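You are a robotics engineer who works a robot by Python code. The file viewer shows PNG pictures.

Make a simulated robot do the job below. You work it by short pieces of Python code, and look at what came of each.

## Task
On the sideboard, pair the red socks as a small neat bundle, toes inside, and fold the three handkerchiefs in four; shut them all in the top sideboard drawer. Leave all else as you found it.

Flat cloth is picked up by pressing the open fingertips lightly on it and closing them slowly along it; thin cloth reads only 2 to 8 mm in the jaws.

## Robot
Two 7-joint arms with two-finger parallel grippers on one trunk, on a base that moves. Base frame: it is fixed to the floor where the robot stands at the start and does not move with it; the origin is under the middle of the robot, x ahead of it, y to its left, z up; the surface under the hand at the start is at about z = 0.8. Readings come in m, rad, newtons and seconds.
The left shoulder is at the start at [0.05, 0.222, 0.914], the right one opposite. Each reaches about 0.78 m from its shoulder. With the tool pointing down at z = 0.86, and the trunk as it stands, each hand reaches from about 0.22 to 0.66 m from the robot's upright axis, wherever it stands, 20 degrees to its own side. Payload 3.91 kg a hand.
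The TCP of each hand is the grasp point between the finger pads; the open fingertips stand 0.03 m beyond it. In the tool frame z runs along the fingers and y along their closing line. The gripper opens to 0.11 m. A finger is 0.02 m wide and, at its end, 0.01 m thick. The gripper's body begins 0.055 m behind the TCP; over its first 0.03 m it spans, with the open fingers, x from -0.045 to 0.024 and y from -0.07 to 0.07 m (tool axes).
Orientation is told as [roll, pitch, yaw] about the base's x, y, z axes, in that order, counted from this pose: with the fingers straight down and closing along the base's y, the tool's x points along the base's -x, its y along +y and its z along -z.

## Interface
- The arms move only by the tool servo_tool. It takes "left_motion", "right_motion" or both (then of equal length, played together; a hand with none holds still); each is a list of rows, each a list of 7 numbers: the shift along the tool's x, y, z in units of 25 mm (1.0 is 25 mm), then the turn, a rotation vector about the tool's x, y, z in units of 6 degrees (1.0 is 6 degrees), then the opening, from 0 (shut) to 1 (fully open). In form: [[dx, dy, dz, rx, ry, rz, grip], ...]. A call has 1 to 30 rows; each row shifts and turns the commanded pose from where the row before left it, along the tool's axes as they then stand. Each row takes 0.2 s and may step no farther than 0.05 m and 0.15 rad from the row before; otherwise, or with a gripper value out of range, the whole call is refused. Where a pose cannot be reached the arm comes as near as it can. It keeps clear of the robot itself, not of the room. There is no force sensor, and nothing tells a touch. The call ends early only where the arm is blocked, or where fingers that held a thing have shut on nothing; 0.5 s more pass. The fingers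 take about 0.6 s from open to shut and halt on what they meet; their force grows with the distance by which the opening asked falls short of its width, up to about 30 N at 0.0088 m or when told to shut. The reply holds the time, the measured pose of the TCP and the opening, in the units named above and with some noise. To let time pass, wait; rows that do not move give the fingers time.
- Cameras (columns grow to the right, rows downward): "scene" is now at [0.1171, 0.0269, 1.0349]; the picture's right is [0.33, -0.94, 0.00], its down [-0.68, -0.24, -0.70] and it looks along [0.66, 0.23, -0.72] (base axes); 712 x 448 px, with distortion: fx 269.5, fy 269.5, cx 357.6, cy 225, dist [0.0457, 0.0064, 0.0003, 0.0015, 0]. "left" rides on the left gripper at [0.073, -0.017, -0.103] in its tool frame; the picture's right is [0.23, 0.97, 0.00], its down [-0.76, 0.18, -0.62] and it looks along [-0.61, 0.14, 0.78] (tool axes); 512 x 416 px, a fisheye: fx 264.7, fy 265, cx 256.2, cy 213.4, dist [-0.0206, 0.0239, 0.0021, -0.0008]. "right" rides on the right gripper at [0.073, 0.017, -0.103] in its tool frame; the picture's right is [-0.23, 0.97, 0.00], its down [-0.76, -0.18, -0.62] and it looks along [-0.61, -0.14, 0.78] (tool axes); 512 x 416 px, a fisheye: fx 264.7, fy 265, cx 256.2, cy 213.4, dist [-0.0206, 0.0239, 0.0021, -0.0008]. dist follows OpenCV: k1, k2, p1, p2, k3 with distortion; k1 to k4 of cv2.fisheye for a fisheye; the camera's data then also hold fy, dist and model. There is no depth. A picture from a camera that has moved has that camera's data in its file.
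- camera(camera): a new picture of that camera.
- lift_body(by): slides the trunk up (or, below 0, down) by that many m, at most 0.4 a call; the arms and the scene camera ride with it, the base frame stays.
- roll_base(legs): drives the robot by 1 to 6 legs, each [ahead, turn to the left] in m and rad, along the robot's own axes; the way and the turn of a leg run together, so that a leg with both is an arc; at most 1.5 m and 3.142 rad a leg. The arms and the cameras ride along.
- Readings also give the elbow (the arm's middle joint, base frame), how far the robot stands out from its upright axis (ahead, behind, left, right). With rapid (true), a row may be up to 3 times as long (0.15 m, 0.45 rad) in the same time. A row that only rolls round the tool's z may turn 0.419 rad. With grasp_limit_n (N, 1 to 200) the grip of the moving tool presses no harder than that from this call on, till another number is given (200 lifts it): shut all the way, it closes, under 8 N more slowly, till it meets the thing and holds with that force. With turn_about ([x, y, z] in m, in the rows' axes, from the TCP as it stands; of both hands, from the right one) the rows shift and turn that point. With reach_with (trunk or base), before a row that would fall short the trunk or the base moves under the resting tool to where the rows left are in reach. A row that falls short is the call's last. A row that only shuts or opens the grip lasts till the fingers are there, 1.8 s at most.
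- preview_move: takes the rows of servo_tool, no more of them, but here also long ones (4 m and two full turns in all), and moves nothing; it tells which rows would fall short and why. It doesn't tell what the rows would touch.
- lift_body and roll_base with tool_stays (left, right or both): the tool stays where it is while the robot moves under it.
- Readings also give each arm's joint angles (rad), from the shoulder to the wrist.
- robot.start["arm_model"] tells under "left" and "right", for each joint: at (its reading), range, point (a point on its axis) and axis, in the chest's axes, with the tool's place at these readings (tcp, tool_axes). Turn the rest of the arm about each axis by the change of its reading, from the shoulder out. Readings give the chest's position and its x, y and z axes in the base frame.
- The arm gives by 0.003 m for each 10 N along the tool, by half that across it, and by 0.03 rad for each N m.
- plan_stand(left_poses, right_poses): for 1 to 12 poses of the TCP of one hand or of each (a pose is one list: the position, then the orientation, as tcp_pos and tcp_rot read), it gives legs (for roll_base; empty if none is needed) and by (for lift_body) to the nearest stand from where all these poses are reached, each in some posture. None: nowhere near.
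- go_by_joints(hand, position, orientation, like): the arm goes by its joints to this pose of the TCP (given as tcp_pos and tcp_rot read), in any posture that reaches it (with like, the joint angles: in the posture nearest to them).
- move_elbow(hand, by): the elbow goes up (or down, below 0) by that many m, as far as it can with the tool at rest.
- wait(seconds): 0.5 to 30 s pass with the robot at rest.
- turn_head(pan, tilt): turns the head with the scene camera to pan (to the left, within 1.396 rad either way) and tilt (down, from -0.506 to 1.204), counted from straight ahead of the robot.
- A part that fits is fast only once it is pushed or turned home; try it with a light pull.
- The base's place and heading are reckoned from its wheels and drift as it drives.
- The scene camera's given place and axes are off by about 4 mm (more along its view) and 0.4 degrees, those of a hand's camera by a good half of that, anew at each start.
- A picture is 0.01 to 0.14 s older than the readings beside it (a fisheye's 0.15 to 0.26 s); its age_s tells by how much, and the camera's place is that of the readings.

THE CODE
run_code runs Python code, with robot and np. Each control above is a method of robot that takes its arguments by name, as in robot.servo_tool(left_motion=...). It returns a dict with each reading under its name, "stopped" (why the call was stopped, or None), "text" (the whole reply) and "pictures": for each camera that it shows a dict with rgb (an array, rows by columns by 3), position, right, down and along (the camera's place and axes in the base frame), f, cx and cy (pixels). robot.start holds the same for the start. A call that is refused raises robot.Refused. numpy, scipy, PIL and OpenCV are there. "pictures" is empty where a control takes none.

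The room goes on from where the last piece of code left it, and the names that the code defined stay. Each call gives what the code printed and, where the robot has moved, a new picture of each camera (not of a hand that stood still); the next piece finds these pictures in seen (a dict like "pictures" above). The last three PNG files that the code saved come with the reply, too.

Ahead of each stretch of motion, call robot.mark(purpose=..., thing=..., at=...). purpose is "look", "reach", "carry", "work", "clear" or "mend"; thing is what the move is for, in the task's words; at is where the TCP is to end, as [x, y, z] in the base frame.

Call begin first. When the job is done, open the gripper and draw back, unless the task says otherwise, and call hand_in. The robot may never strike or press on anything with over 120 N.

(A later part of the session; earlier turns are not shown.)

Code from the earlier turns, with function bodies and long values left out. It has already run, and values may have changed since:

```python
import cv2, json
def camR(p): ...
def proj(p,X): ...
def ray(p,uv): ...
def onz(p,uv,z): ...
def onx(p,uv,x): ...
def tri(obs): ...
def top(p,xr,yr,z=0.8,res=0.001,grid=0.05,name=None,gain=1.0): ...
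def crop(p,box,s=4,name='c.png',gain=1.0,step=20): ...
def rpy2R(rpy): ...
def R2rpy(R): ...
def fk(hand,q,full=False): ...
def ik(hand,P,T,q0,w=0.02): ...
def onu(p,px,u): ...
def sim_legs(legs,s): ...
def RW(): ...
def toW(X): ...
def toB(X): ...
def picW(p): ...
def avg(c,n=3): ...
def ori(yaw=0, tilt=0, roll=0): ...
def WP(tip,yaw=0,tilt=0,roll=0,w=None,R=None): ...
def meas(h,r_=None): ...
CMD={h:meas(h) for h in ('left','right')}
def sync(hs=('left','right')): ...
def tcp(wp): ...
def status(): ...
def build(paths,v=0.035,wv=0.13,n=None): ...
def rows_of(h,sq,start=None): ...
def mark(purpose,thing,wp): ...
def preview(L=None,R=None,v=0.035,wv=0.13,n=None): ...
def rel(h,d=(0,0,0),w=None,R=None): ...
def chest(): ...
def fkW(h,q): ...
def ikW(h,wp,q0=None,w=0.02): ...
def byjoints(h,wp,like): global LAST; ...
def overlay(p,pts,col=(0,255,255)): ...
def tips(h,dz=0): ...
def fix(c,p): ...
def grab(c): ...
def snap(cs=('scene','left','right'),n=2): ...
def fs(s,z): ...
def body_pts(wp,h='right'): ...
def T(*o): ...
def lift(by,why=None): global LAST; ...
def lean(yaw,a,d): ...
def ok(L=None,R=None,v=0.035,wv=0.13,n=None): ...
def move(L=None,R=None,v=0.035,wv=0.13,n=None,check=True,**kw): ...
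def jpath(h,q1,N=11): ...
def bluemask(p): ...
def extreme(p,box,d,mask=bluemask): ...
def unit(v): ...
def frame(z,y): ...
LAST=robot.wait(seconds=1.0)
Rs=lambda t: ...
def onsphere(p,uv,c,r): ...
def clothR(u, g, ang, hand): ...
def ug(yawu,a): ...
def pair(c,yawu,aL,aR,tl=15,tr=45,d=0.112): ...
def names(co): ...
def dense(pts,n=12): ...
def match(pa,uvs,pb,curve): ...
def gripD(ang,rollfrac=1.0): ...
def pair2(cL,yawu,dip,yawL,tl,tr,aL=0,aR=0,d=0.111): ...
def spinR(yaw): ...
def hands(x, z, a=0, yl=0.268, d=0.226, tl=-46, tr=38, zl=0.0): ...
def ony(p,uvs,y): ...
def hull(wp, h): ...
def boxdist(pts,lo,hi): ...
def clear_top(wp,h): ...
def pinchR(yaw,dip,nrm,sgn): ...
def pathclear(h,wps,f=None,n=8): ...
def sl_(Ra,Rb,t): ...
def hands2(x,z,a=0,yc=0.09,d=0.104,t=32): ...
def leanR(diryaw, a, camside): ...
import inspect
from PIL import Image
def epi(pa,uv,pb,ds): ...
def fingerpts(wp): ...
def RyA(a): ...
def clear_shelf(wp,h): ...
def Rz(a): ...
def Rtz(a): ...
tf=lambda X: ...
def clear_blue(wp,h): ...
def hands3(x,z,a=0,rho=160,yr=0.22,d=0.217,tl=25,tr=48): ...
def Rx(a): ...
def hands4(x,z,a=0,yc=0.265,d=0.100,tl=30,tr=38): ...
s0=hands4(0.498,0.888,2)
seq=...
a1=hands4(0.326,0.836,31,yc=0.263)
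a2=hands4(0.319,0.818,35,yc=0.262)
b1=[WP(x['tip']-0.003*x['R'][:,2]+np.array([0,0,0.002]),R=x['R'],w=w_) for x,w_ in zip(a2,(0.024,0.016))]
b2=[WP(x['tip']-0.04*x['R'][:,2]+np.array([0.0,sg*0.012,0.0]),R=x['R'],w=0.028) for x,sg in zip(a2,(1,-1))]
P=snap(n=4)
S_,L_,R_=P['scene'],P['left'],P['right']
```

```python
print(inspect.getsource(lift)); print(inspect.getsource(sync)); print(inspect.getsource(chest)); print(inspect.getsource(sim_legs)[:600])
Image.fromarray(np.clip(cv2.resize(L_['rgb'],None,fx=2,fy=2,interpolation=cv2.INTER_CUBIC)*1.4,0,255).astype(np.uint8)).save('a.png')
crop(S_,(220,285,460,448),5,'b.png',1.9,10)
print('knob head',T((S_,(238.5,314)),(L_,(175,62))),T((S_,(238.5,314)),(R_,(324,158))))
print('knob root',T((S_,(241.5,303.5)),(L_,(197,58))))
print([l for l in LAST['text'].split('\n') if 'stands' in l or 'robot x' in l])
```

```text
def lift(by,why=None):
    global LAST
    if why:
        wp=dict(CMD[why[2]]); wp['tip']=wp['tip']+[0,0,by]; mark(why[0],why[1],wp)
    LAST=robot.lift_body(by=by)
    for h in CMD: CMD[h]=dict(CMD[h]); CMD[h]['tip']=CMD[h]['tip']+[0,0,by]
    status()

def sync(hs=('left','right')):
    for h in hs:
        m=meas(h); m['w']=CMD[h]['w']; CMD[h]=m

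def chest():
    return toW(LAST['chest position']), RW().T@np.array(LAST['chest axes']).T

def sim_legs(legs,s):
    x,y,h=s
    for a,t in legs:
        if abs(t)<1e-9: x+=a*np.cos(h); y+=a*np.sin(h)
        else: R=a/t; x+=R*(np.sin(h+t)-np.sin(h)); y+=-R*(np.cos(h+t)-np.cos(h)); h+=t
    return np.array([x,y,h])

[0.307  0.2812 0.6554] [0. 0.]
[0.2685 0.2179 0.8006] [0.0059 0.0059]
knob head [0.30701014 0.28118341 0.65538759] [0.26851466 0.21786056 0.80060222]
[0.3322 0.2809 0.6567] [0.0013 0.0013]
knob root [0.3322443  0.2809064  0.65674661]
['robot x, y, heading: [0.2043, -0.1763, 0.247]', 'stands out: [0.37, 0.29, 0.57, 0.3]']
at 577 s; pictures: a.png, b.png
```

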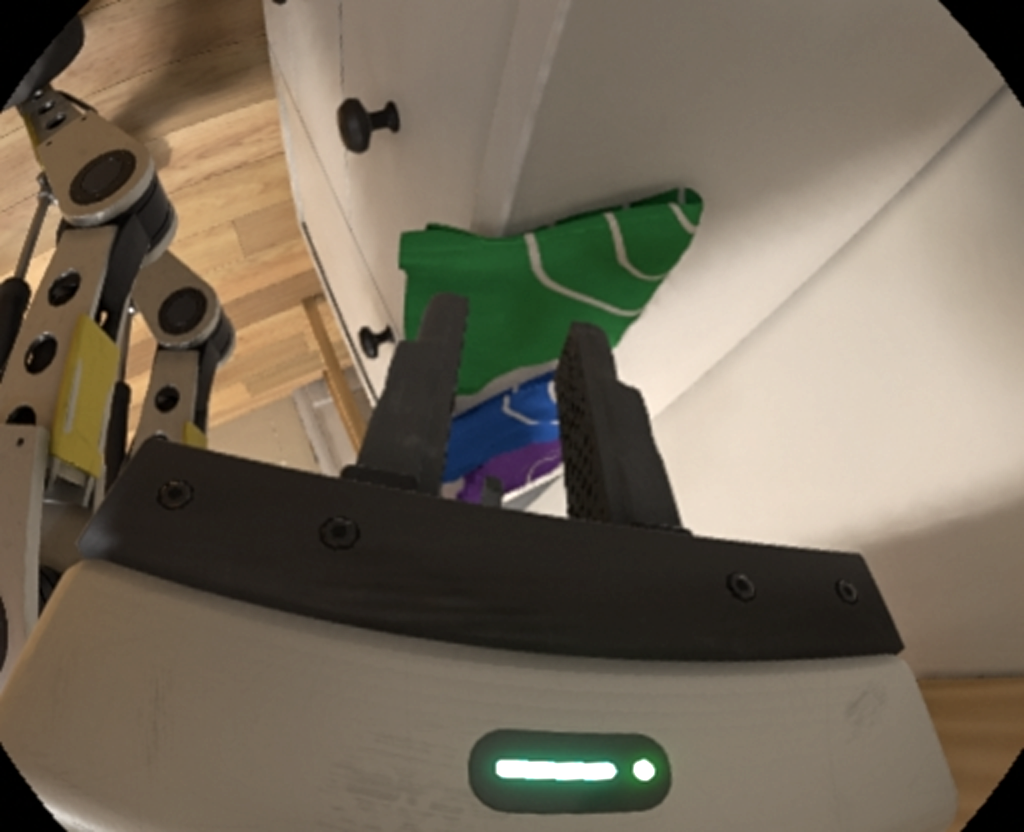

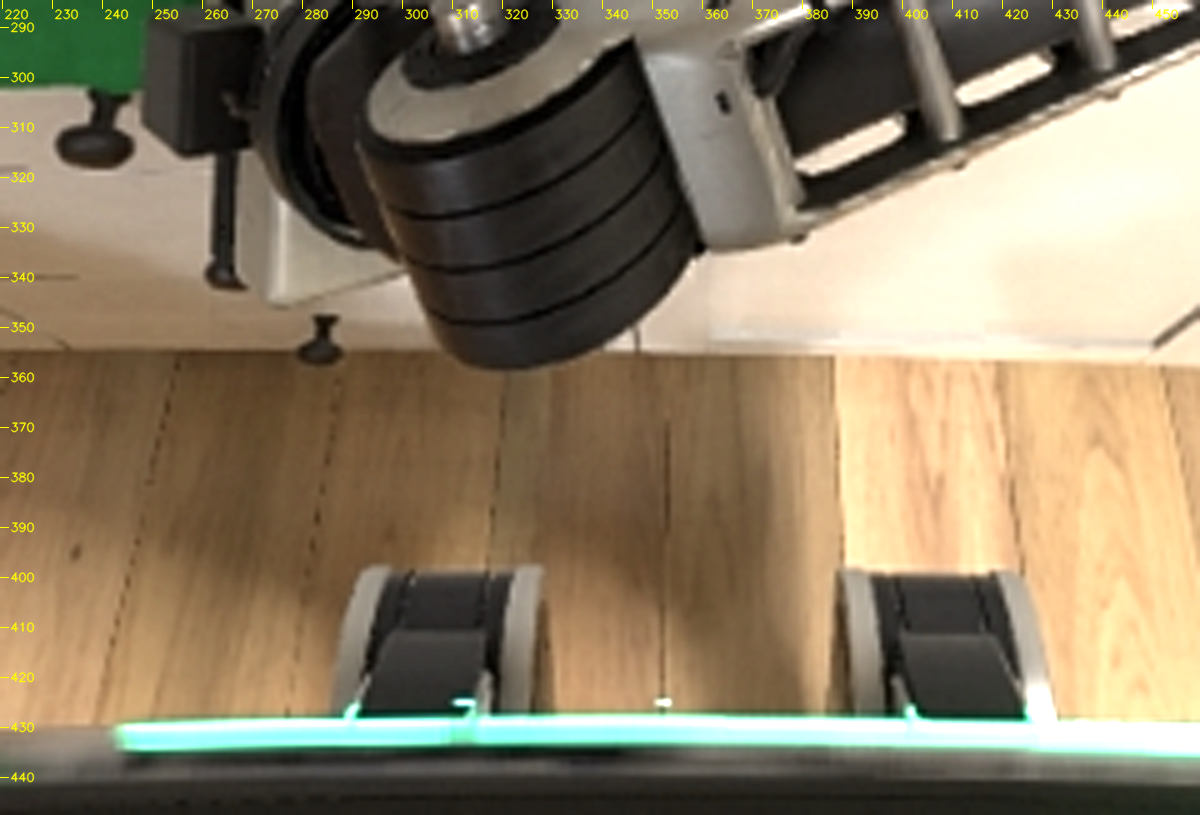

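```python
wp=dict(CMD['left']); wp['tip']=wp['tip']+[-0.16,0,-0.07]
mark('reach','top sideboard drawer',wp)
LAST=robot.roll_base(legs=[[-0.16,0.0]]); print(LAST['stopped']); sync()
lift(-0.07); sync()
print([l for l in LAST['text'].split('\n') if 'stands' in l or 'robot x' in l or 'travel' in l])
P=snap(n=2); S_,L_,R_=P['scene'],P['left'],P['right']
crop(S_,(130,100,560,448),3,'a.png',1.6,20)
```

```text
None
left tip [0.1341 0.3411 0.7783] err(mm) [-0.8 -0.1  0.4] rot err [0.  0.  0.1] w 0.0274 q [ 0.96  1.84 -1.78  2.13  2.5  -0.29 -2.51] elb [-0.17  0.51  1.14]
right tip [0.141  0.1732 0.7753] err(mm) [-0.2 -0.1  0.5] rot err [0. 0. 0.] w 0.0275 q [ 1.02  0.1  -1.84  1.98  0.12 -1.15  0.42] elb [ 0.15 -0.23  0.94]
chest [-0.16  -0.003  1.106] t 580.4 stopped None
['trunk travel left (down, up): [-0.348, 0.134]', 'robot x, y, heading: [0.05, -0.2138, 0.246]', 'stands out: [0.37, 0.29, 0.57, 0.3]']
at 580 s; pictures: scene, right, left, a.png
```

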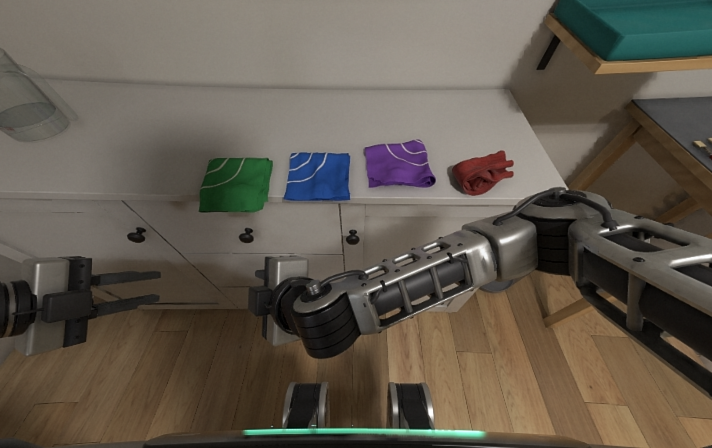

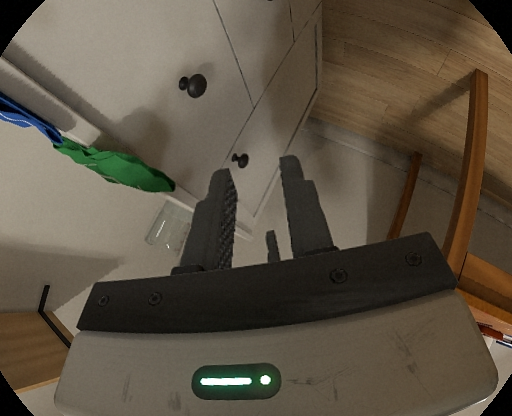

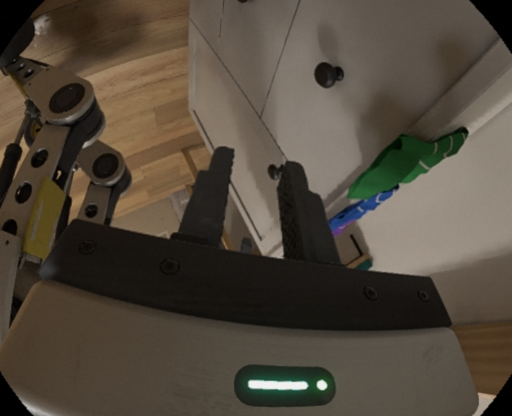

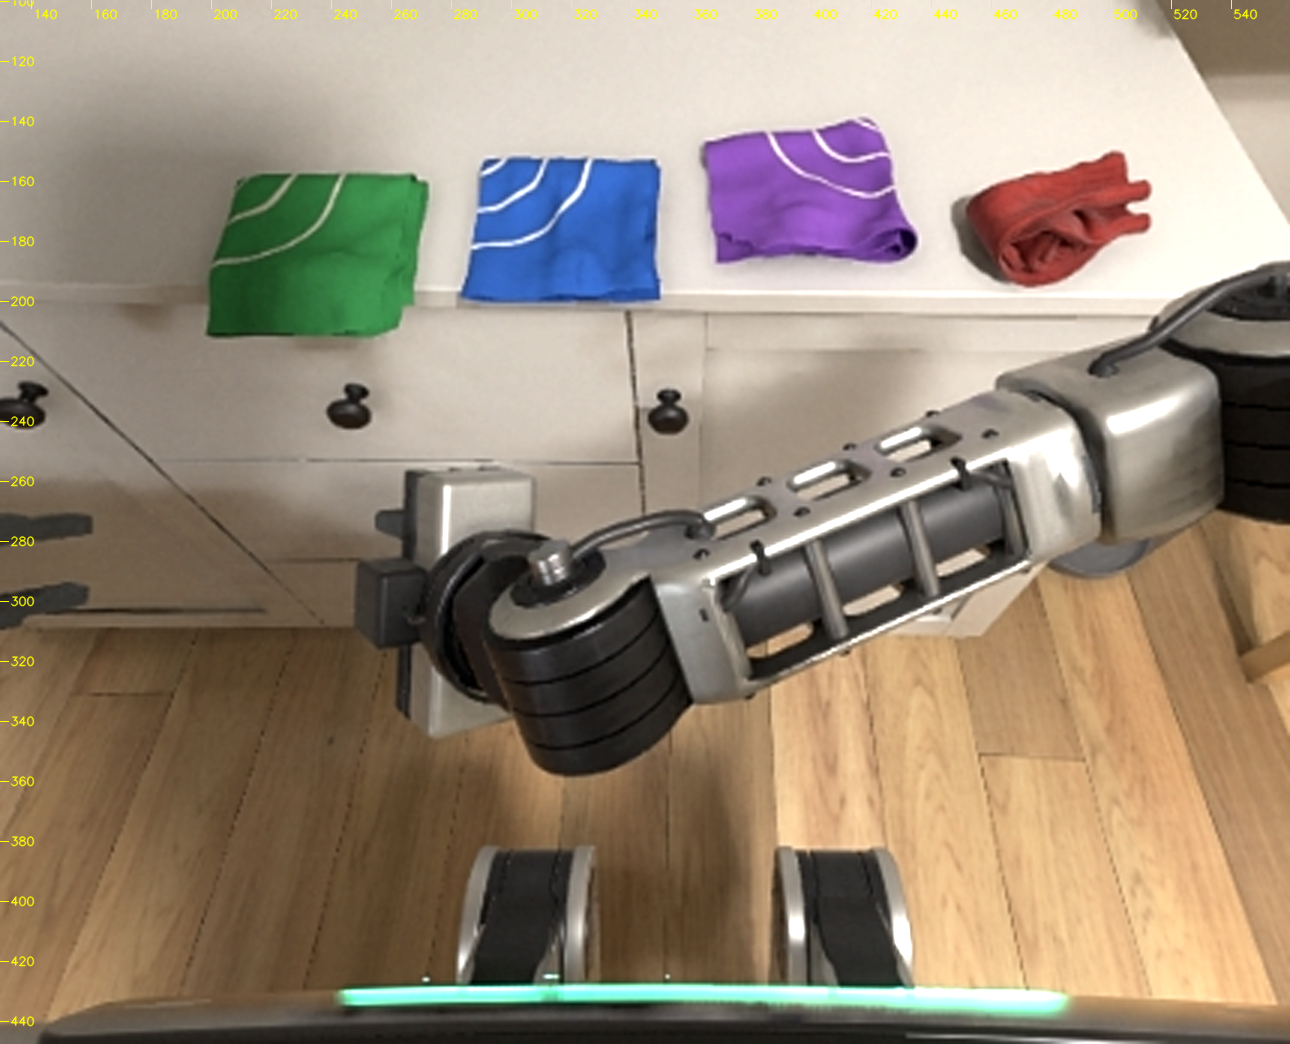

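```python
P=snap(n=4); S_,L_,R_=P['scene'],P['left'],P['right']
crop(L_,(300,50,360,100),12,'a.png',2.2,10); crop(R_,(165,60,225,110),12,'b.png',2.2,10); crop(S_,(220,215,275,260),14,'c.png',2.0,10)
K=T((S_,(245.5,236.8)),(L_,(324.5,75)),(R_,(196.5,85.5)))
print(onz(S_,[(100,194.5),(160,194.5),(278,195.5),(355,196.3),(450,197),(520,198)],0.8).round(4))
print('knee',T((S_,(290,382)),(L_,(93,98))))
print('drawer outline'); print(onx(S_,[(338.5,204),(342,253.5),(182,252.5),(129,202)],0.338).round(3))
```

```text
[0.3088 0.2821 0.661 ] [0.0013 0.0008 0.001 ]
[[ 0.3128  0.5164  0.8   ]
 [ 0.3166  0.4051  0.8   ]
 [ 0.3208  0.1707  0.8   ]
 [ 0.3225  0.0131  0.8   ]
 [ 0.3246 -0.1797  0.8   ]
 [ 0.3242 -0.3166  0.8   ]]
[0.0281 0.1626 0.4635] [0.0013 0.0013]
knee [0.02806289 0.16255522 0.4634853 ]
drawer outline
[[0.338 0.05  0.756]
 [0.338 0.053 0.536]
 [0.338 0.515 0.526]
 [0.338 0.51  0.748]]
at 580 s; pictures: a.png, b.png, c.png
```

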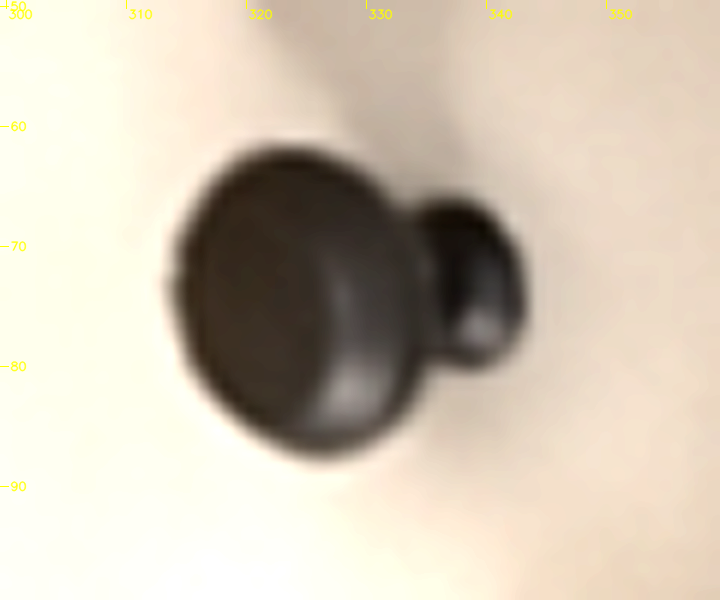

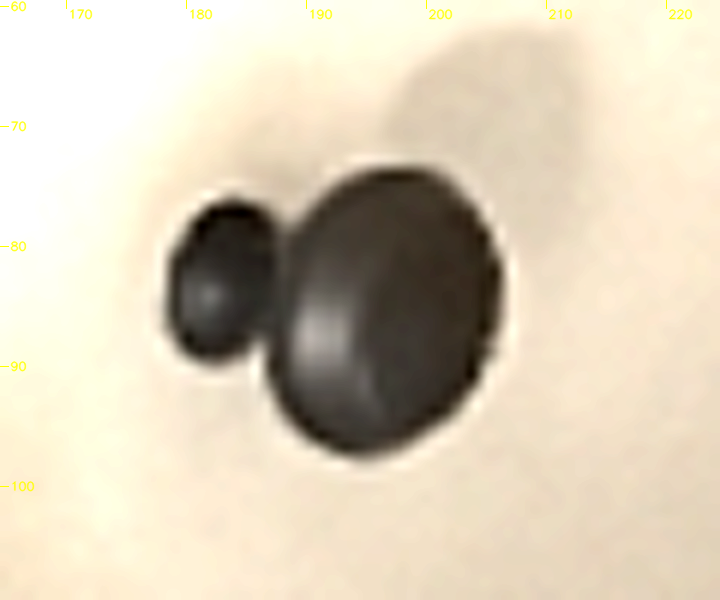

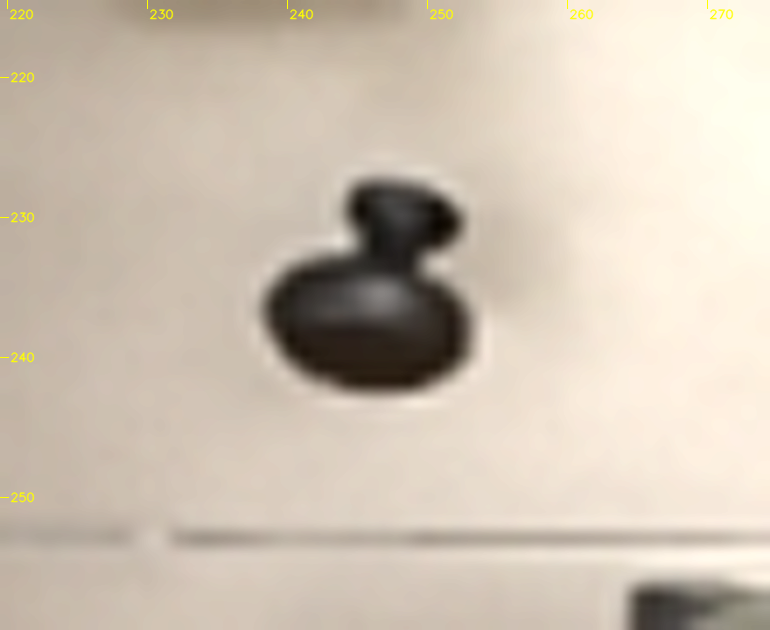

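```python
K=np.array([0.309,0.282,0.660]); Rk=ori(0,55)
GK=WP(K+0.012*Rk[:,2],R=Rk,w=0.066)
Ls=[WP((0.20,0.31,0.735),R=sl_(CMD['left']['R'],Rk,0.7),w=0.05),WP(K-0.04*Rk[:,2],R=Rk,w=0.066)]
Rs_=[WP((0.21,-0.02,0.87),R=sl_(CMD['right']['R'],ori(0,25),0.6),w=0.05),WP((0.325,-0.235,0.925),R=ori(0,25),w=0.10)]
def clear_green(wp,h): return boxdist(hull(wp,h),(0.283,0.19,0.775),(0.43,0.335,0.825)).min()
print(pathclear('left',Ls+[GK]),pathclear('left',Ls+[GK],clear_green),pathclear('right',Rs_))
qL=np.array(LAST['left_joint angles'])
for w_ in Ls+[GK]+[WP(GK['tip']-[d_,0,0],R=Rk,w=0) for d_ in (0.1,0.2,0.26)]:
    qL,e1,e2=ikW('left',w_,qL); print(qL.round(2),round(e1,4),round(e2,3),fkW('left',qL)[2][3].round(2))
print(ok(L=Ls,R=Rs_))
print(ok(L=Ls+[GK]+[WP(GK['tip']-[0.26,0,0],R=Rk,w=0.066)]))
```

```text
[0.103, 0.06, 0.0174] [0.0691, 0.051, 0.0343] [0.1156, 0.1046]
[ 0.74  1.48 -1.79  2.15  2.32  0.6  -1.37] 0.0 0.0 [-0.09  0.52  1.07]
[ 0.72  1.09 -1.69  1.92  2.68  0.88 -1.23] 0.0 0.0 [-0.02  0.48  0.99]
[ 0.74  0.96 -1.67  1.69  2.7   0.78 -1.2 ] 0.0 0.0 [0.   0.46 0.97]
[ 0.58  1.1  -1.74  1.93  2.48  0.96 -1.09] 0.0 0.0 [-0.04  0.48  0.98]
[ 0.4   1.17 -1.84  2.06  2.23  1.16 -0.98] 0.0 0.0 [-0.07  0.49  0.98]
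[ 0.28  1.18 -1.92  2.08  2.09  1.29 -0.92] 0.0 0.0 [-0.09  0.49  0.98]
PREVIEW left hand would fall short: row 5 (row 5: joint 3, 5 at its end (1 is at the shoulder); short by 0.007 m and 0.07 rad; another posture of the arm reaches the last pose; with reach_with the robot looks for a place from which the rows are in reach)
False
PREVIEW left hand would fall short: row 5 (row 5: joint 3, 5 at its end (1 is at the shoulder); short by 0.007 m and 0.07 rad; another posture of the arm reaches the last pose; with reach_with the robot looks for a place from which the rows are in reach)
False
at 580 s; pictures: scene
```

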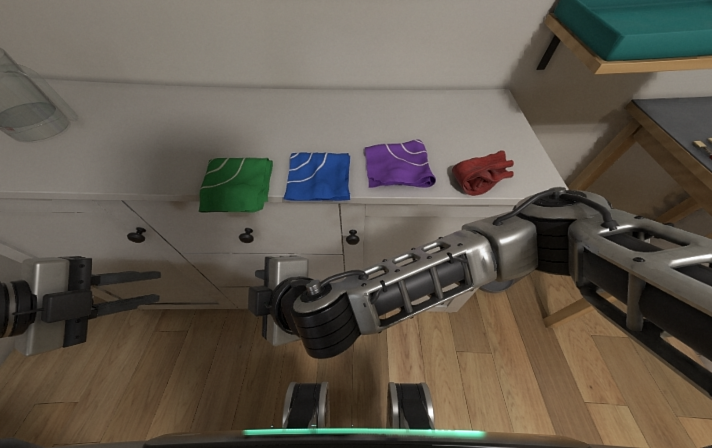

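```python
preK=WP(K-0.065*Rk[:,2],R=Rk,w=0.066); print(preK['tip'])
sols=[]
for q0 in ([0.0,0.4,-0.4,1.7,0.2,-0.8,0.2],[0.3,0.7,-1.0,1.9,0.0,-0.7,0.8],[0.5,1.0,-1.5,1.9,-0.4,-0.8,1.5],[-0.2,0.3,-0.2,1.9,0.0,-0.4,0.0]):
    q,e1,e2=ikW('left',preK,q0); sols.append(q); print(q.round(2),round(e1,4),round(e2,3),fkW('left',q)[2][3].round(2))
jpath('left',sols[1])
```

```text
[0.25575512 0.282      0.69728247]
[-0.41  0.38 -0.05  2.02  0.08 -0.63  0.3 ] 0.0 0.0 [-0.21  0.33  0.84]
[-0.2   0.91 -0.56  2.02 -0.33 -0.71  1.25] 0.0 0.0 [-0.14  0.45  0.92]
[ 0.45  1.15 -1.4   2.02 -0.46 -0.87  1.78] 0.0 0.0 [-0.06  0.48  0.98]
[-0.41  0.3   0.01  2.02  0.14 -0.64  0.16] 0.0 0.0 [-0.21  0.3   0.84]
0.0 tcp [0.119 0.356 0.8  ] min [0.021 0.34  0.755] max [0.166 0.497 0.897] elb [-0.17  0.51  1.14]
0.1 tcp [0.119 0.334 0.783] min [0.025 0.318 0.741] max [0.166 0.477 0.878] elb [-0.15  0.52  1.13]
0.2 tcp [0.121 0.316 0.764] min [0.03  0.3   0.726] max [0.174 0.458 0.855] elb [-0.12  0.52  1.11]
0.3 tcp [0.126 0.299 0.746] min [0.04  0.283 0.71 ] max [0.181 0.441 0.832] elb [-0.11  0.52  1.09]
0.4 tcp [0.135 0.284 0.728] min [0.053 0.26  0.694] max [0.189 0.424 0.812] elb [-0.09  0.51  1.06]
0.5 tcp [0.149 0.271 0.714] min [0.063 0.235 0.68 ] max [0.205 0.407 0.797] elb [-0.09  0.51  1.04]
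0.6 tcp [0.167 0.26  0.704] min [0.077 0.211 0.67 ] max [0.221 0.389 0.787] elb [-0.09  0.5   1.01]
0.7 tcp [0.187 0.253 0.699] min [0.097 0.193 0.667] max [0.232 0.367 0.783] elb [-0.09  0.49  0.98]
0.8 tcp [0.206 0.254 0.7  ] min [0.09  0.185 0.67 ] max [0.246 0.344 0.783] elb [-0.1   0.48  0.96]
0.9 tcp [0.222 0.263 0.705] min [0.084 0.191 0.68 ] max [0.255 0.343 0.784] elb [-0.12  0.46  0.93]
1.0 tcp [0.231 0.282 0.714] min [0.084 0.212 0.696] max [0.256 0.352 0.783] elb [-0.14  0.45  0.92]
at 580 s; pictures: none, as the robot has not moved
```

```python
mark('reach','red socks',Rs_[-1])
move(R=Rs_,v=0.045,wv=0.145,quiet=True)
q,e1,e2=ikW('left',preK,[-0.3,0.65,-0.3,2.0,-0.15,-0.65,0.8]); print(q.round(2),e1,e2)
mark('reach','top sideboard drawer',preK)
byjoints('left',preK,q); status()
P=snap(n=3); S_,L_,R_=P['scene'],P['left'],P['right']
crop(L_,(170,60,370,240),5,'a.png',1.8,10); crop(R_,(100,20,400,270),4,'b.png',2.0,20)
```

```text
[-0.35  0.67 -0.27  2.02 -0.16 -0.64  0.81] 1.4798391723962338e-06 5.639059677206496e-06
None
left tip [0.2549 0.2824 0.6973] err(mm) [-0.8  0.4  0. ] rot err [0.1 0.2 0.1] w 0.0274 q [-0.36  0.64 -0.25  2.02 -0.13 -0.65  0.77] elb [-0.19  0.39  0.87]
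right tip [ 0.3256 -0.2341  0.9248] err(mm) [ 0.6  0.9 -0.2] rot err [ 0.2 -0.2 -0.1] w 0.0995 q [ 1.02  0.92 -0.84  2.05  1.03 -1.7   0.9 ] elb [ 0.07 -0.45  1.02]
chest [-0.16  -0.003  1.106] t 588.7 stopped None
at 589 s; pictures: scene, right, left, a.png, b.png
```

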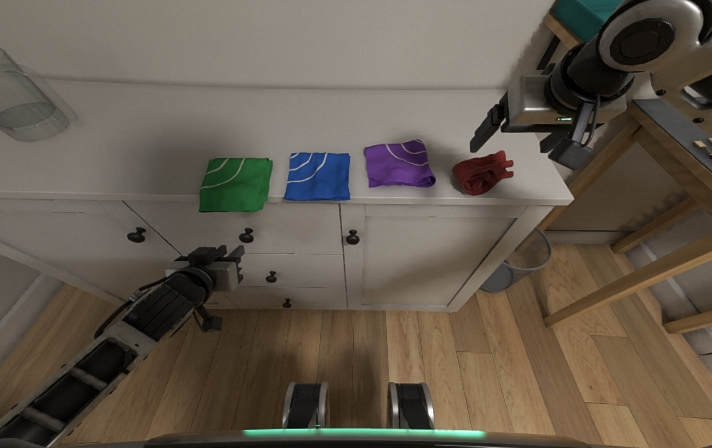

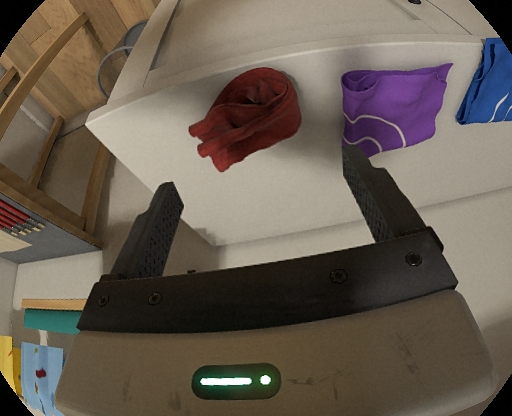

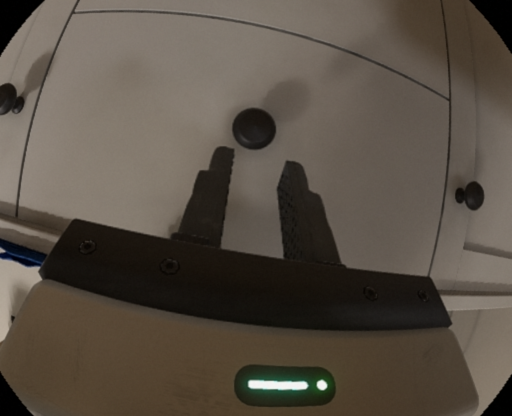

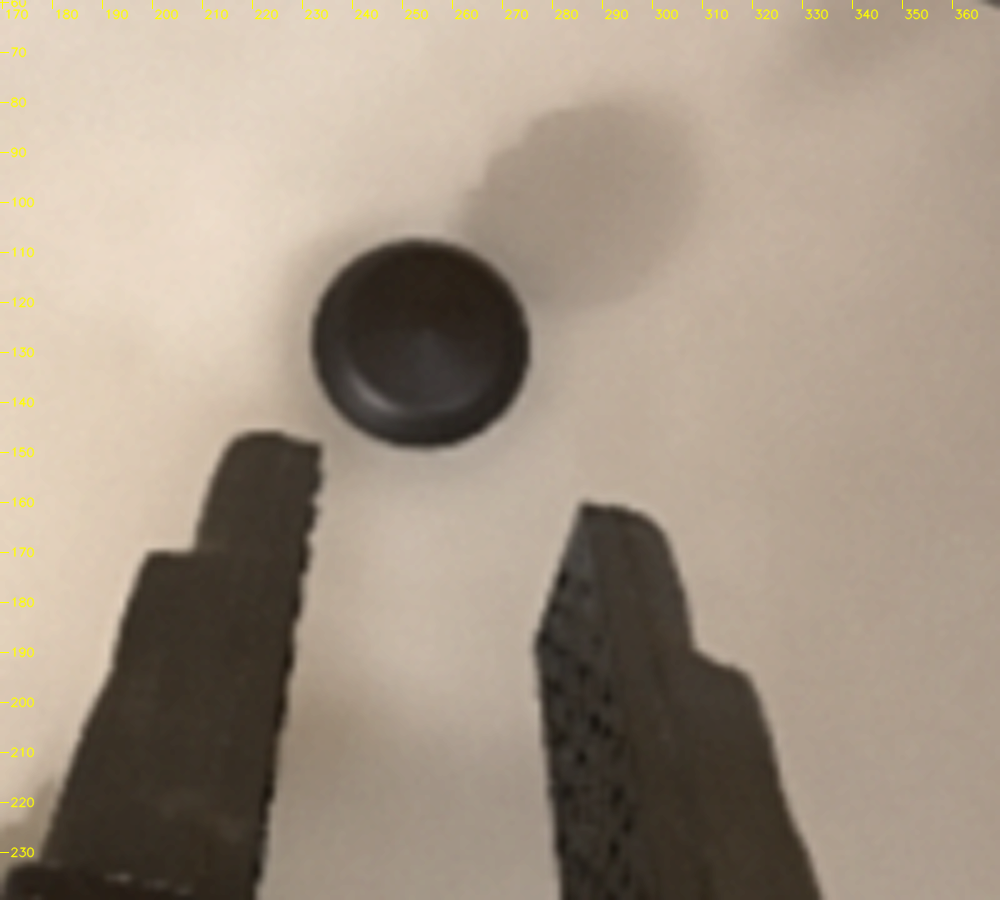

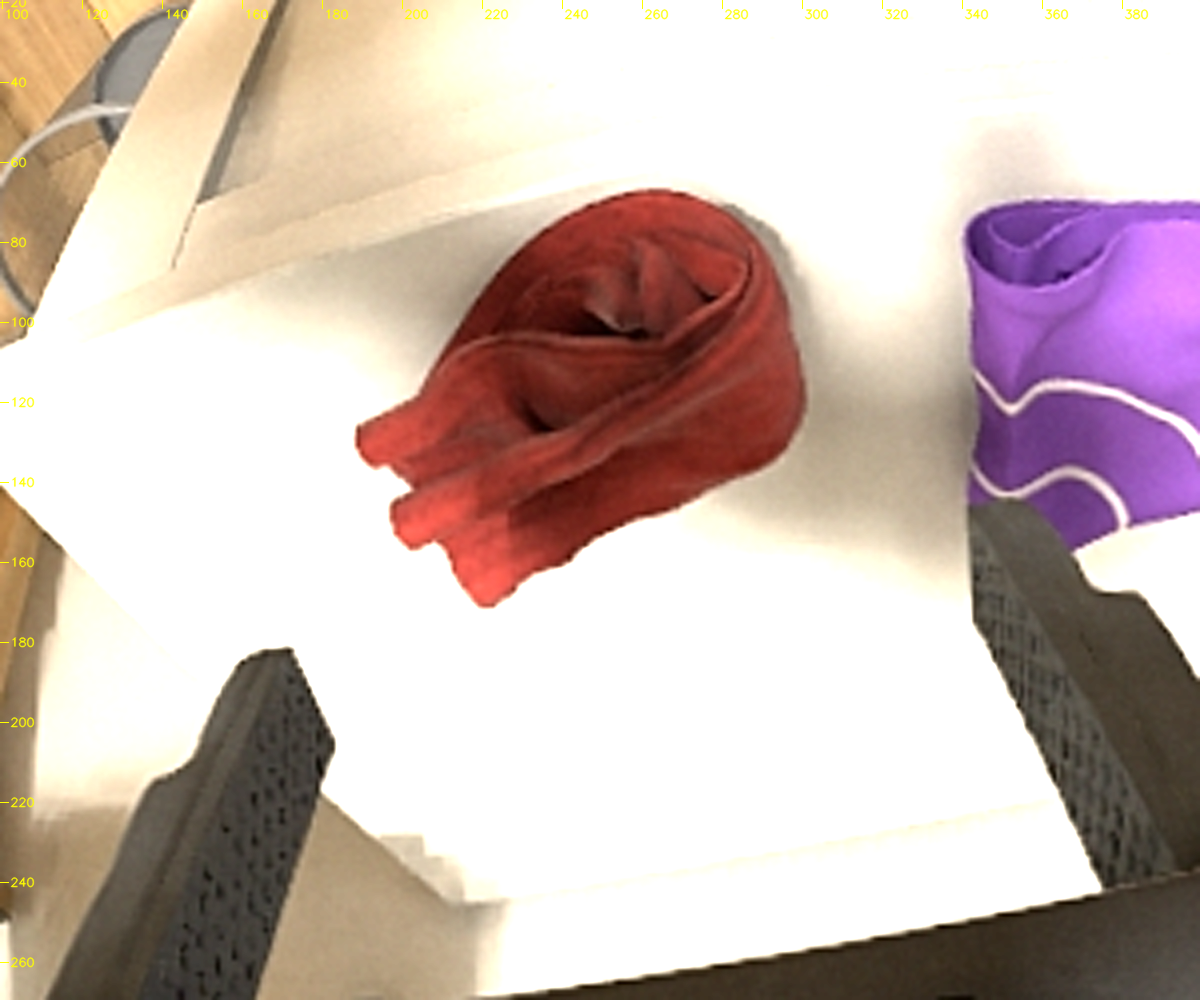

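```python
K=T((L_,(253.5,128.2)),(S_,(245.7,237.2)))
e=onz(L_,[(74,12.5),(200,16),(330,46),(450,99)],0.533); print(e.round(4),np.degrees(np.arctan2(e[-1,0]-e[0,0],e[-1,1]-e[0,1])))
dK=np.linalg.norm(K-L_['position']); print('dia',43.5/265*dK)
K=np.array([0.309,K[1],K[2]])
GK=WP(K+0.012*Rk[:,2],R=Rk,w=0.06)
mark('reach','top sideboard drawer',GK)
move(L=[WP(K-0.03*Rk[:,2],R=Rk,w=0.06),GK],v=[0.015,0.018],quiet=True)
move(L=[dict(GK,w=0.0)])
P=snap(('left',),n=1); crop(P['left'],(170,80,370,260),4,'a.png',1.8,10)
```

```text
[0.3083 0.2807 0.6595] [0.0002 0.0002]
[[0.3432 0.045  0.533 ]
 [0.3437 0.2035 0.533 ]
 [0.3437 0.3468 0.533 ]
 [0.3378 0.5256 0.533 ]] -0.6420472999830148
dia 0.0347406366332332
left tip [0.3182 0.2808 0.6526] err(mm) [-0.7  0.1 -0. ] rot err [0.2 0.2 0.1] w 0.0342 q [-0.11  0.55 -0.36  1.7  -0.11 -0.55  0.72] elb [-0.13  0.37  0.85]
right tip [ 0.3256 -0.234   0.9248] err(mm) [ 0.6  1.  -0.2] rot err [ 0.2 -0.2 -0.1] w 0.0995 q [ 1.02  0.92 -0.84  2.05  1.03 -1.7   0.9 ] elb [ 0.07 -0.45  1.02]
chest [-0.16  -0.003  1.106] t 591.1 stopped None
at 591 s; pictures: scene, left, a.png
```

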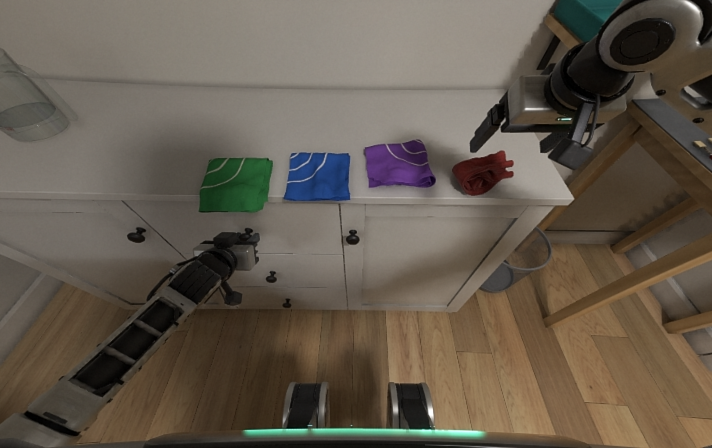

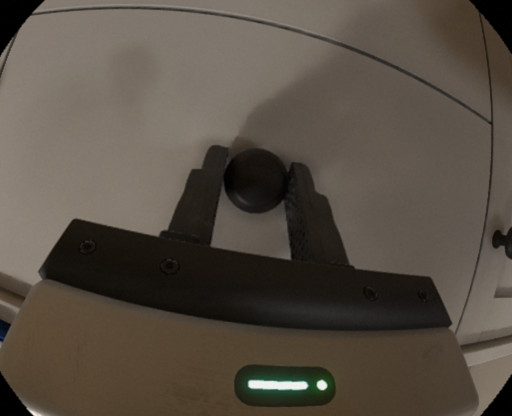

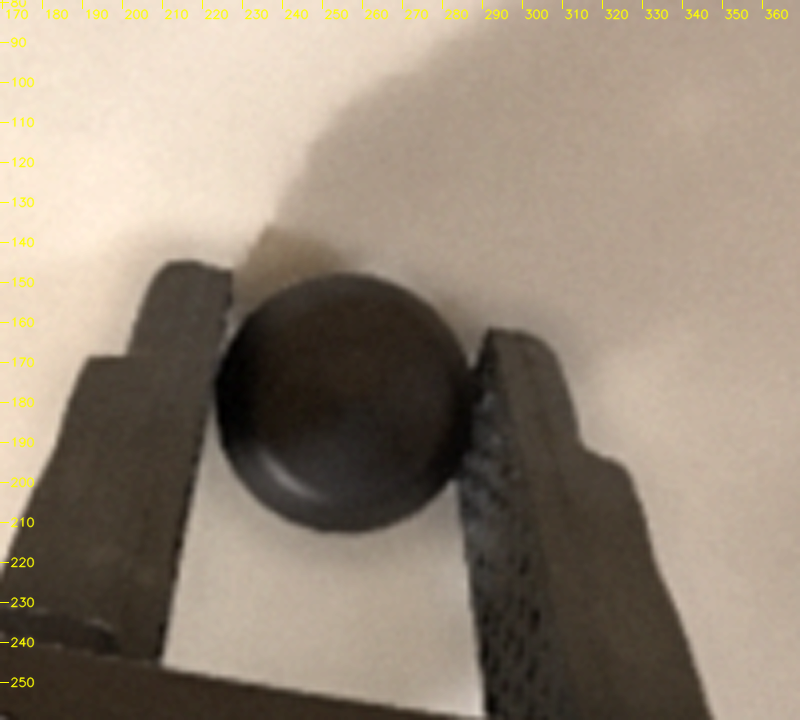

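```python
pd=unit(np.array([-1,-0.005,0]))
def pullto(d_): return WP(GK['tip']+d_*pd,R=Rk,w=0)
mark('work','top sideboard drawer',pullto(0.25))
move(L=[pullto(0.012),pullto(0.04)],v=[0.006,0.014])
m=meas('left'); err=m['tip']-CMD['left']['tip']
if abs(err[0])<0.008 and LAST['left_width']>0.03:
    move(L=[pullto(0.19)],v=0.025)
P=snap(('scene','left'),n=2); S_,L_=P['scene'],P['left']
crop(S_,(0,130,420,448),3,'a.png',1.8,20)
```

```text
left tip [0.278  0.2803 0.6527] err(mm) [-0.8 -0.2  0.1] rot err [ 0.1 -0.1  0.1] w 0.0342 q [-0.26  0.55 -0.29  1.8  -0.18 -0.52  0.74] elb [-0.17  0.37  0.85]
right tip [ 0.3255 -0.2341  0.9249] err(mm) [ 0.5  0.9 -0.1] rot err [ 0.2 -0.2 -0.1] w 0.0995 q [ 1.02  0.92 -0.84  2.05  1.03 -1.7   0.9 ] elb [ 0.07 -0.45  1.02]
chest [-0.161 -0.004  1.106] t 592.3 stopped None
left tip [0.1276 0.2785 0.6528] err(mm) [-1.3 -1.3  0.2] rot err [ 0.  -0.3  0.1] w 0.0342 q [-0.83  0.4  -0.06  2.05 -0.45 -0.29  0.81] elb [-0.31  0.33  0.91]
right tip [ 0.3256 -0.2342  0.9248] err(mm) [ 0.6  0.8 -0.2] rot err [ 0.2 -0.2 -0.1] w 0.0995 q [ 1.02  0.92 -0.84  2.05  1.03 -1.7   0.9 ] elb [ 0.07 -0.45  1.02]
chest [-0.161 -0.004  1.106] t 593.8 stopped None
at 594 s; pictures: scene, left, a.png
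```

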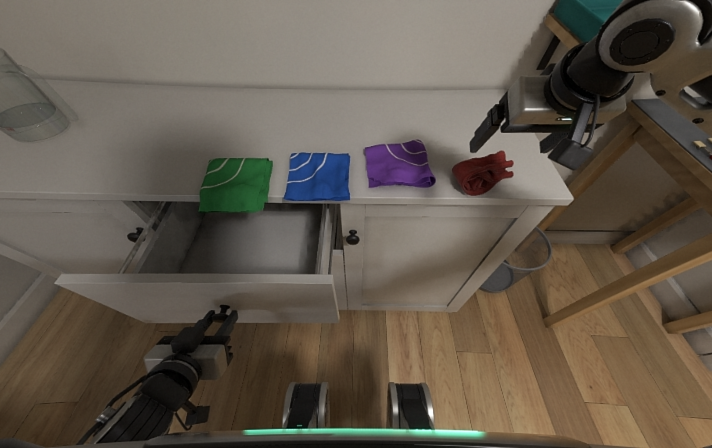

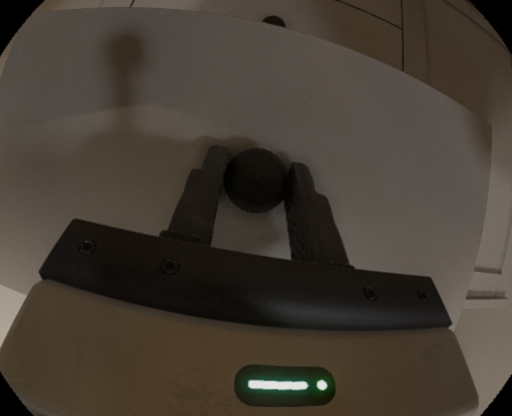

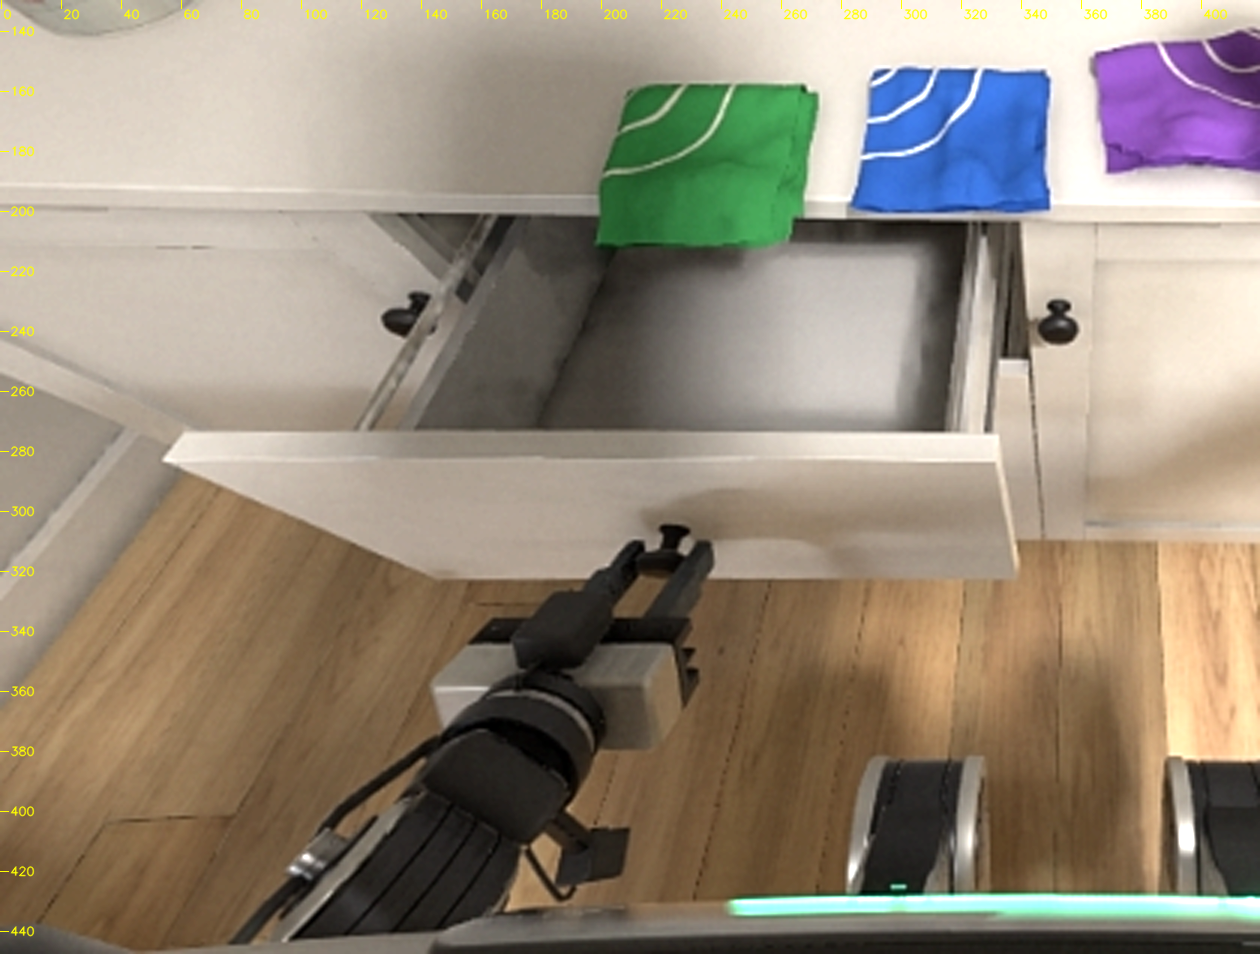

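```python
pd=unit(np.array([-1,-0.011,0]))
move(L=[pullto(0.23)],v=0.014,quiet=True)
m=meas('left'); err=m['tip']-CMD['left']['tip']; print(err)
if err[0]<0.002:
    move(L=[pullto(0.258)],v=0.010)
P=snap(('scene','left'),n=3); S_,L_=P['scene'],P['left']
crop(S_,(0,170,420,448),3,'a.png',1.8,20)
```

```text
[-0.00035743 -0.00019985  0.00017534]
left tip [0.0608 0.2777 0.6528] err(mm) [-0.1 -0.2  0.1] rot err [ 0.  -0.2  0.1] w 0.0342 q [-1.04  0.26  0.05  2.07 -0.54 -0.09  0.78] elb [-0.36  0.29  0.94]
right tip [ 0.3257 -0.2341  0.9247] err(mm) [ 0.7  0.9 -0.3] rot err [ 0.2 -0.2 -0.1] w 0.0995 q [ 1.02  0.92 -0.84  2.05  1.03 -1.7   0.9 ] elb [ 0.07 -0.45  1.02]
chest [-0.16  -0.003  1.106] t 595.8 stopped None
at 596 s; pictures: scene, left, a.png
```

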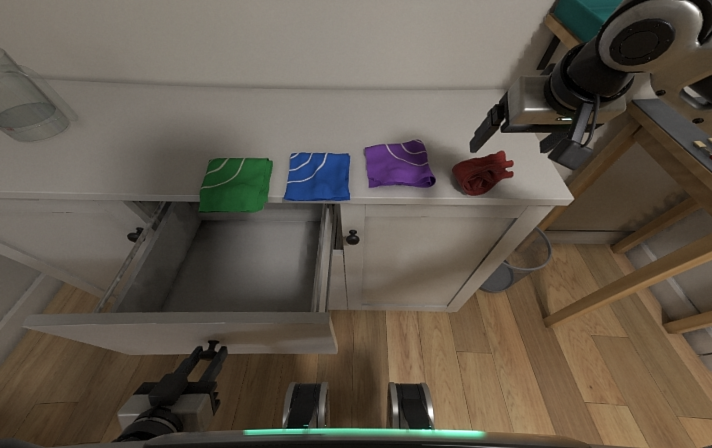

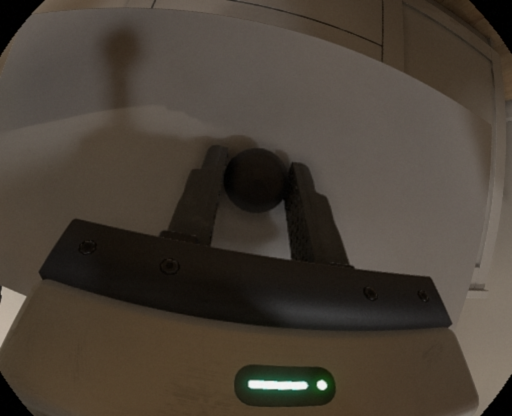

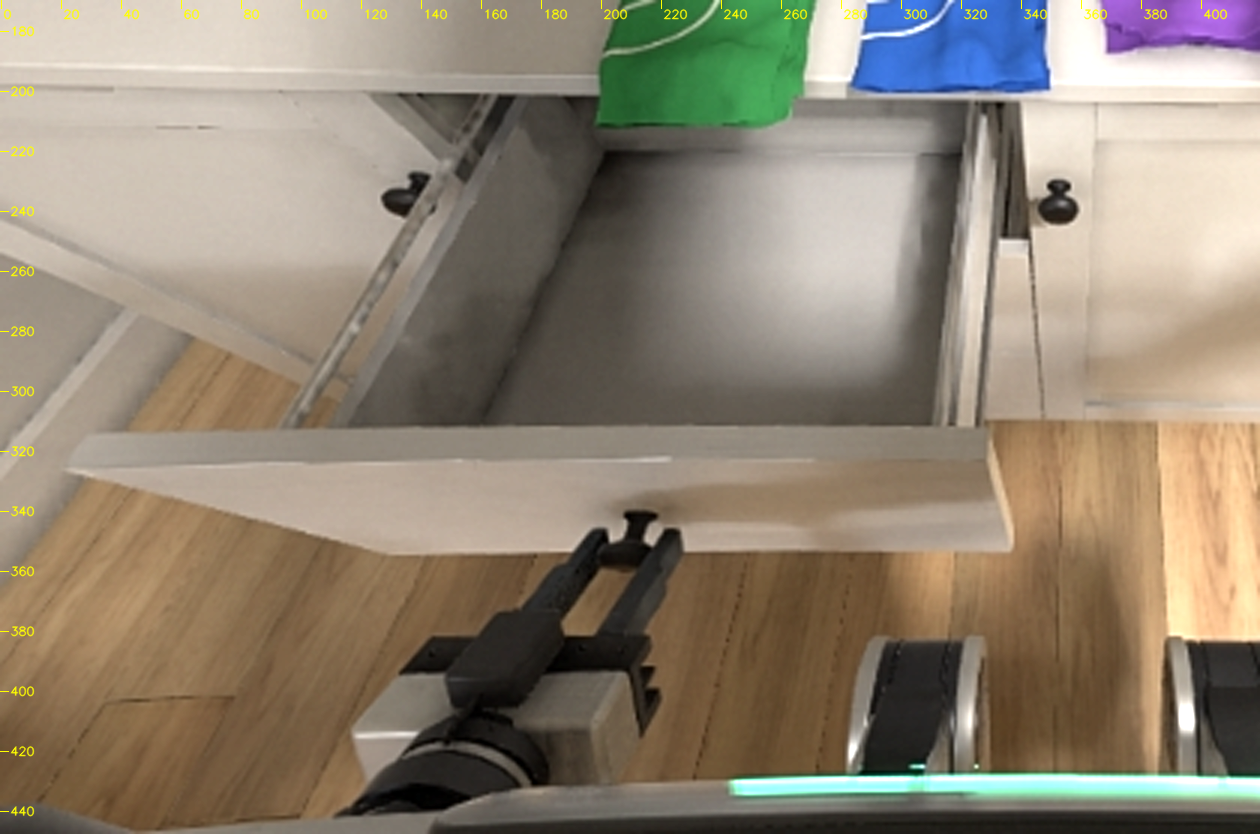

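```python
def clear_drawer(wp,h):
    p_=hull(wp,h)
    return min(boxdist(p_,(0.080,0.043,0.53),(0.104,0.522,0.772)).min(),boxdist(p_,(0.08,0.058,0.53),(0.45,0.098,0.745)).min(),boxdist(p_,(0.08,0.462,0.53),(0.45,0.502,0.745)).min())
c=CMD['left']
Ls=[dict(c,w=0.056),WP(c['tip']+[-0.016,0.0,0.035],R=ori(-5,52),w=0.058),WP((0.045,0.315,0.795),R=ori(-25,42),w=0.05),WP((0.075,0.315,0.835),R=ori(-25,40),w=0.05),WP((0.17,0.29,0.85),R=ori(-15,42),w=0.046)]
print(pathclear('left',Ls,clear_drawer))
qL=np.array(LAST['left_joint angles'])
for w_ in Ls:
    qL,e1,e2=ikW('left',w_,qL); print(qL.round(2),round(e1,4),round(e2,3),fkW('left',qL)[2][3].round(2))
print(ok(L=Ls,v=0.03,n=[2,None,None,None,None]))
```

```text
[0.0134, 0.0149, 0.0154, 0.0315, 0.0584]
[-1.04  0.26  0.05  2.08 -0.54 -0.09  0.78] 0.0 0.0 [-0.36  0.29  0.94]
[-1.12  0.05  0.26  2.24  1.02 -0.35 -0.9 ] 0.0004 0.002 [-0.37  0.23  0.96]
[-1.12  0.28  0.77  2.48  1.33 -1.   -0.83] 0.0057 0.025 [-0.37  0.31  0.97]
[-1.01  0.47  0.87  2.48  1.39 -1.14 -0.61] 0.0173 0.079 [-0.33  0.36  0.96]
[-0.44  0.55  0.47  2.48  0.91 -1.38 -0.08] 0.0168 0.062 [-0.21  0.38  0.87]
PREVIEW left hand would fall short: row 9, 10, 11, 12, 13, 14 (row 9: joint 4 at its end (1 is at the shoulder); short by 0.026 m and 0.017 rad; the last pose is in reach with the trunk moved by 0.05 m; with reach_with the robot looks for a place from which the rows are in reach)
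False
at 596 s; pictures: scene
```

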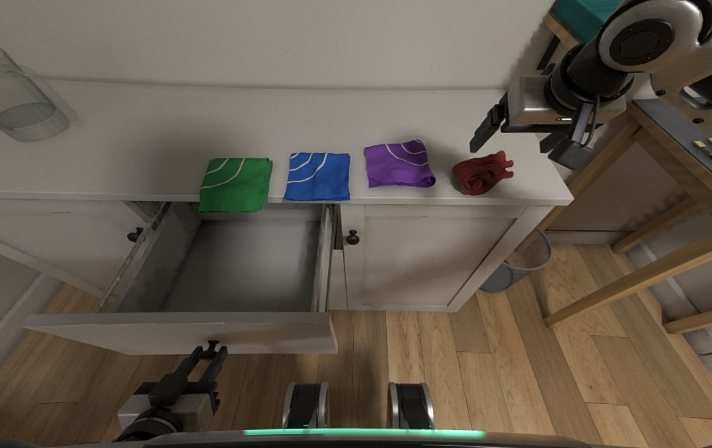

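```python
up=np.array([0,0,1.0])
Rp=lambda yaw,dip: pinchR(yaw,dip,up,1)
print(Rp(0,25).round(2))
Ls=[dict(c,w=0.056),WP(c['tip']+[-0.016,0.002,0.035],R=ori(-10,58),w=0.058),WP((0.04,0.31,0.785),R=sl_(ori(-40,65),Rp(-40,25),0.35),w=0.05),WP((0.07,0.32,0.845),R=sl_(ori(-42,66),Rp(-42,24),0.75),w=0.046),WP((0.17,0.30,0.845),R=Rp(-28,24),w=0.044),WP((0.245,0.277,0.818),R=Rp(-8,24),w=0.044)]
print(pathclear('left',Ls,clear_drawer),pathclear('left',Ls,clear_green))
qL=np.array(LAST['left_joint angles'])
for w_ in Ls:
    qL,e1,e2=ikW('left',w_,qL); print(qL.round(2),round(e1,4),round(e2,3),fkW('left',qL)[2][3].round(2))
print(ok(L=Ls,v=0.03,n=[2,None,None,None,None,None]))
```

```text
[[-0.    0.42  0.91]
 [ 1.    0.    0.  ]
 [ 0.    0.91 -0.42]]
[0.0134, 0.0146, 0.0136, 0.0316, 0.0416, 0.0249] [0.2447, 0.2395, 0.2144, 0.1948, 0.1081, 0.0307]
[-1.04  0.26  0.05  2.08 -0.54 -0.09  0.78] 0.0 0.0 [-0.36  0.29  0.94]
[-1.12  0.11  0.28  2.14 -1.47  0.35  1.61] 0.0001 0.001 [-0.37  0.25  0.96]
[-1.11  0.32  0.7   2.14 -1.12  1.02  0.95] 0.0 0.0 [-0.36  0.32  0.97]
[-1.03  0.38  0.87  2.23 -1.14  1.13  0.58] 0.0 0.0 [-0.34  0.34  0.95]
[-0.74  0.39  0.61  2.33 -1.67  0.87  0.71] 0.0 0.0 [-0.29  0.34  0.89]
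[-0.4  -0.06  0.37  2.32 -2.47  0.92  0.98] 0.0 0.0 [-0.21  0.21  0.82]
True
at 596 s; pictures: scene
```

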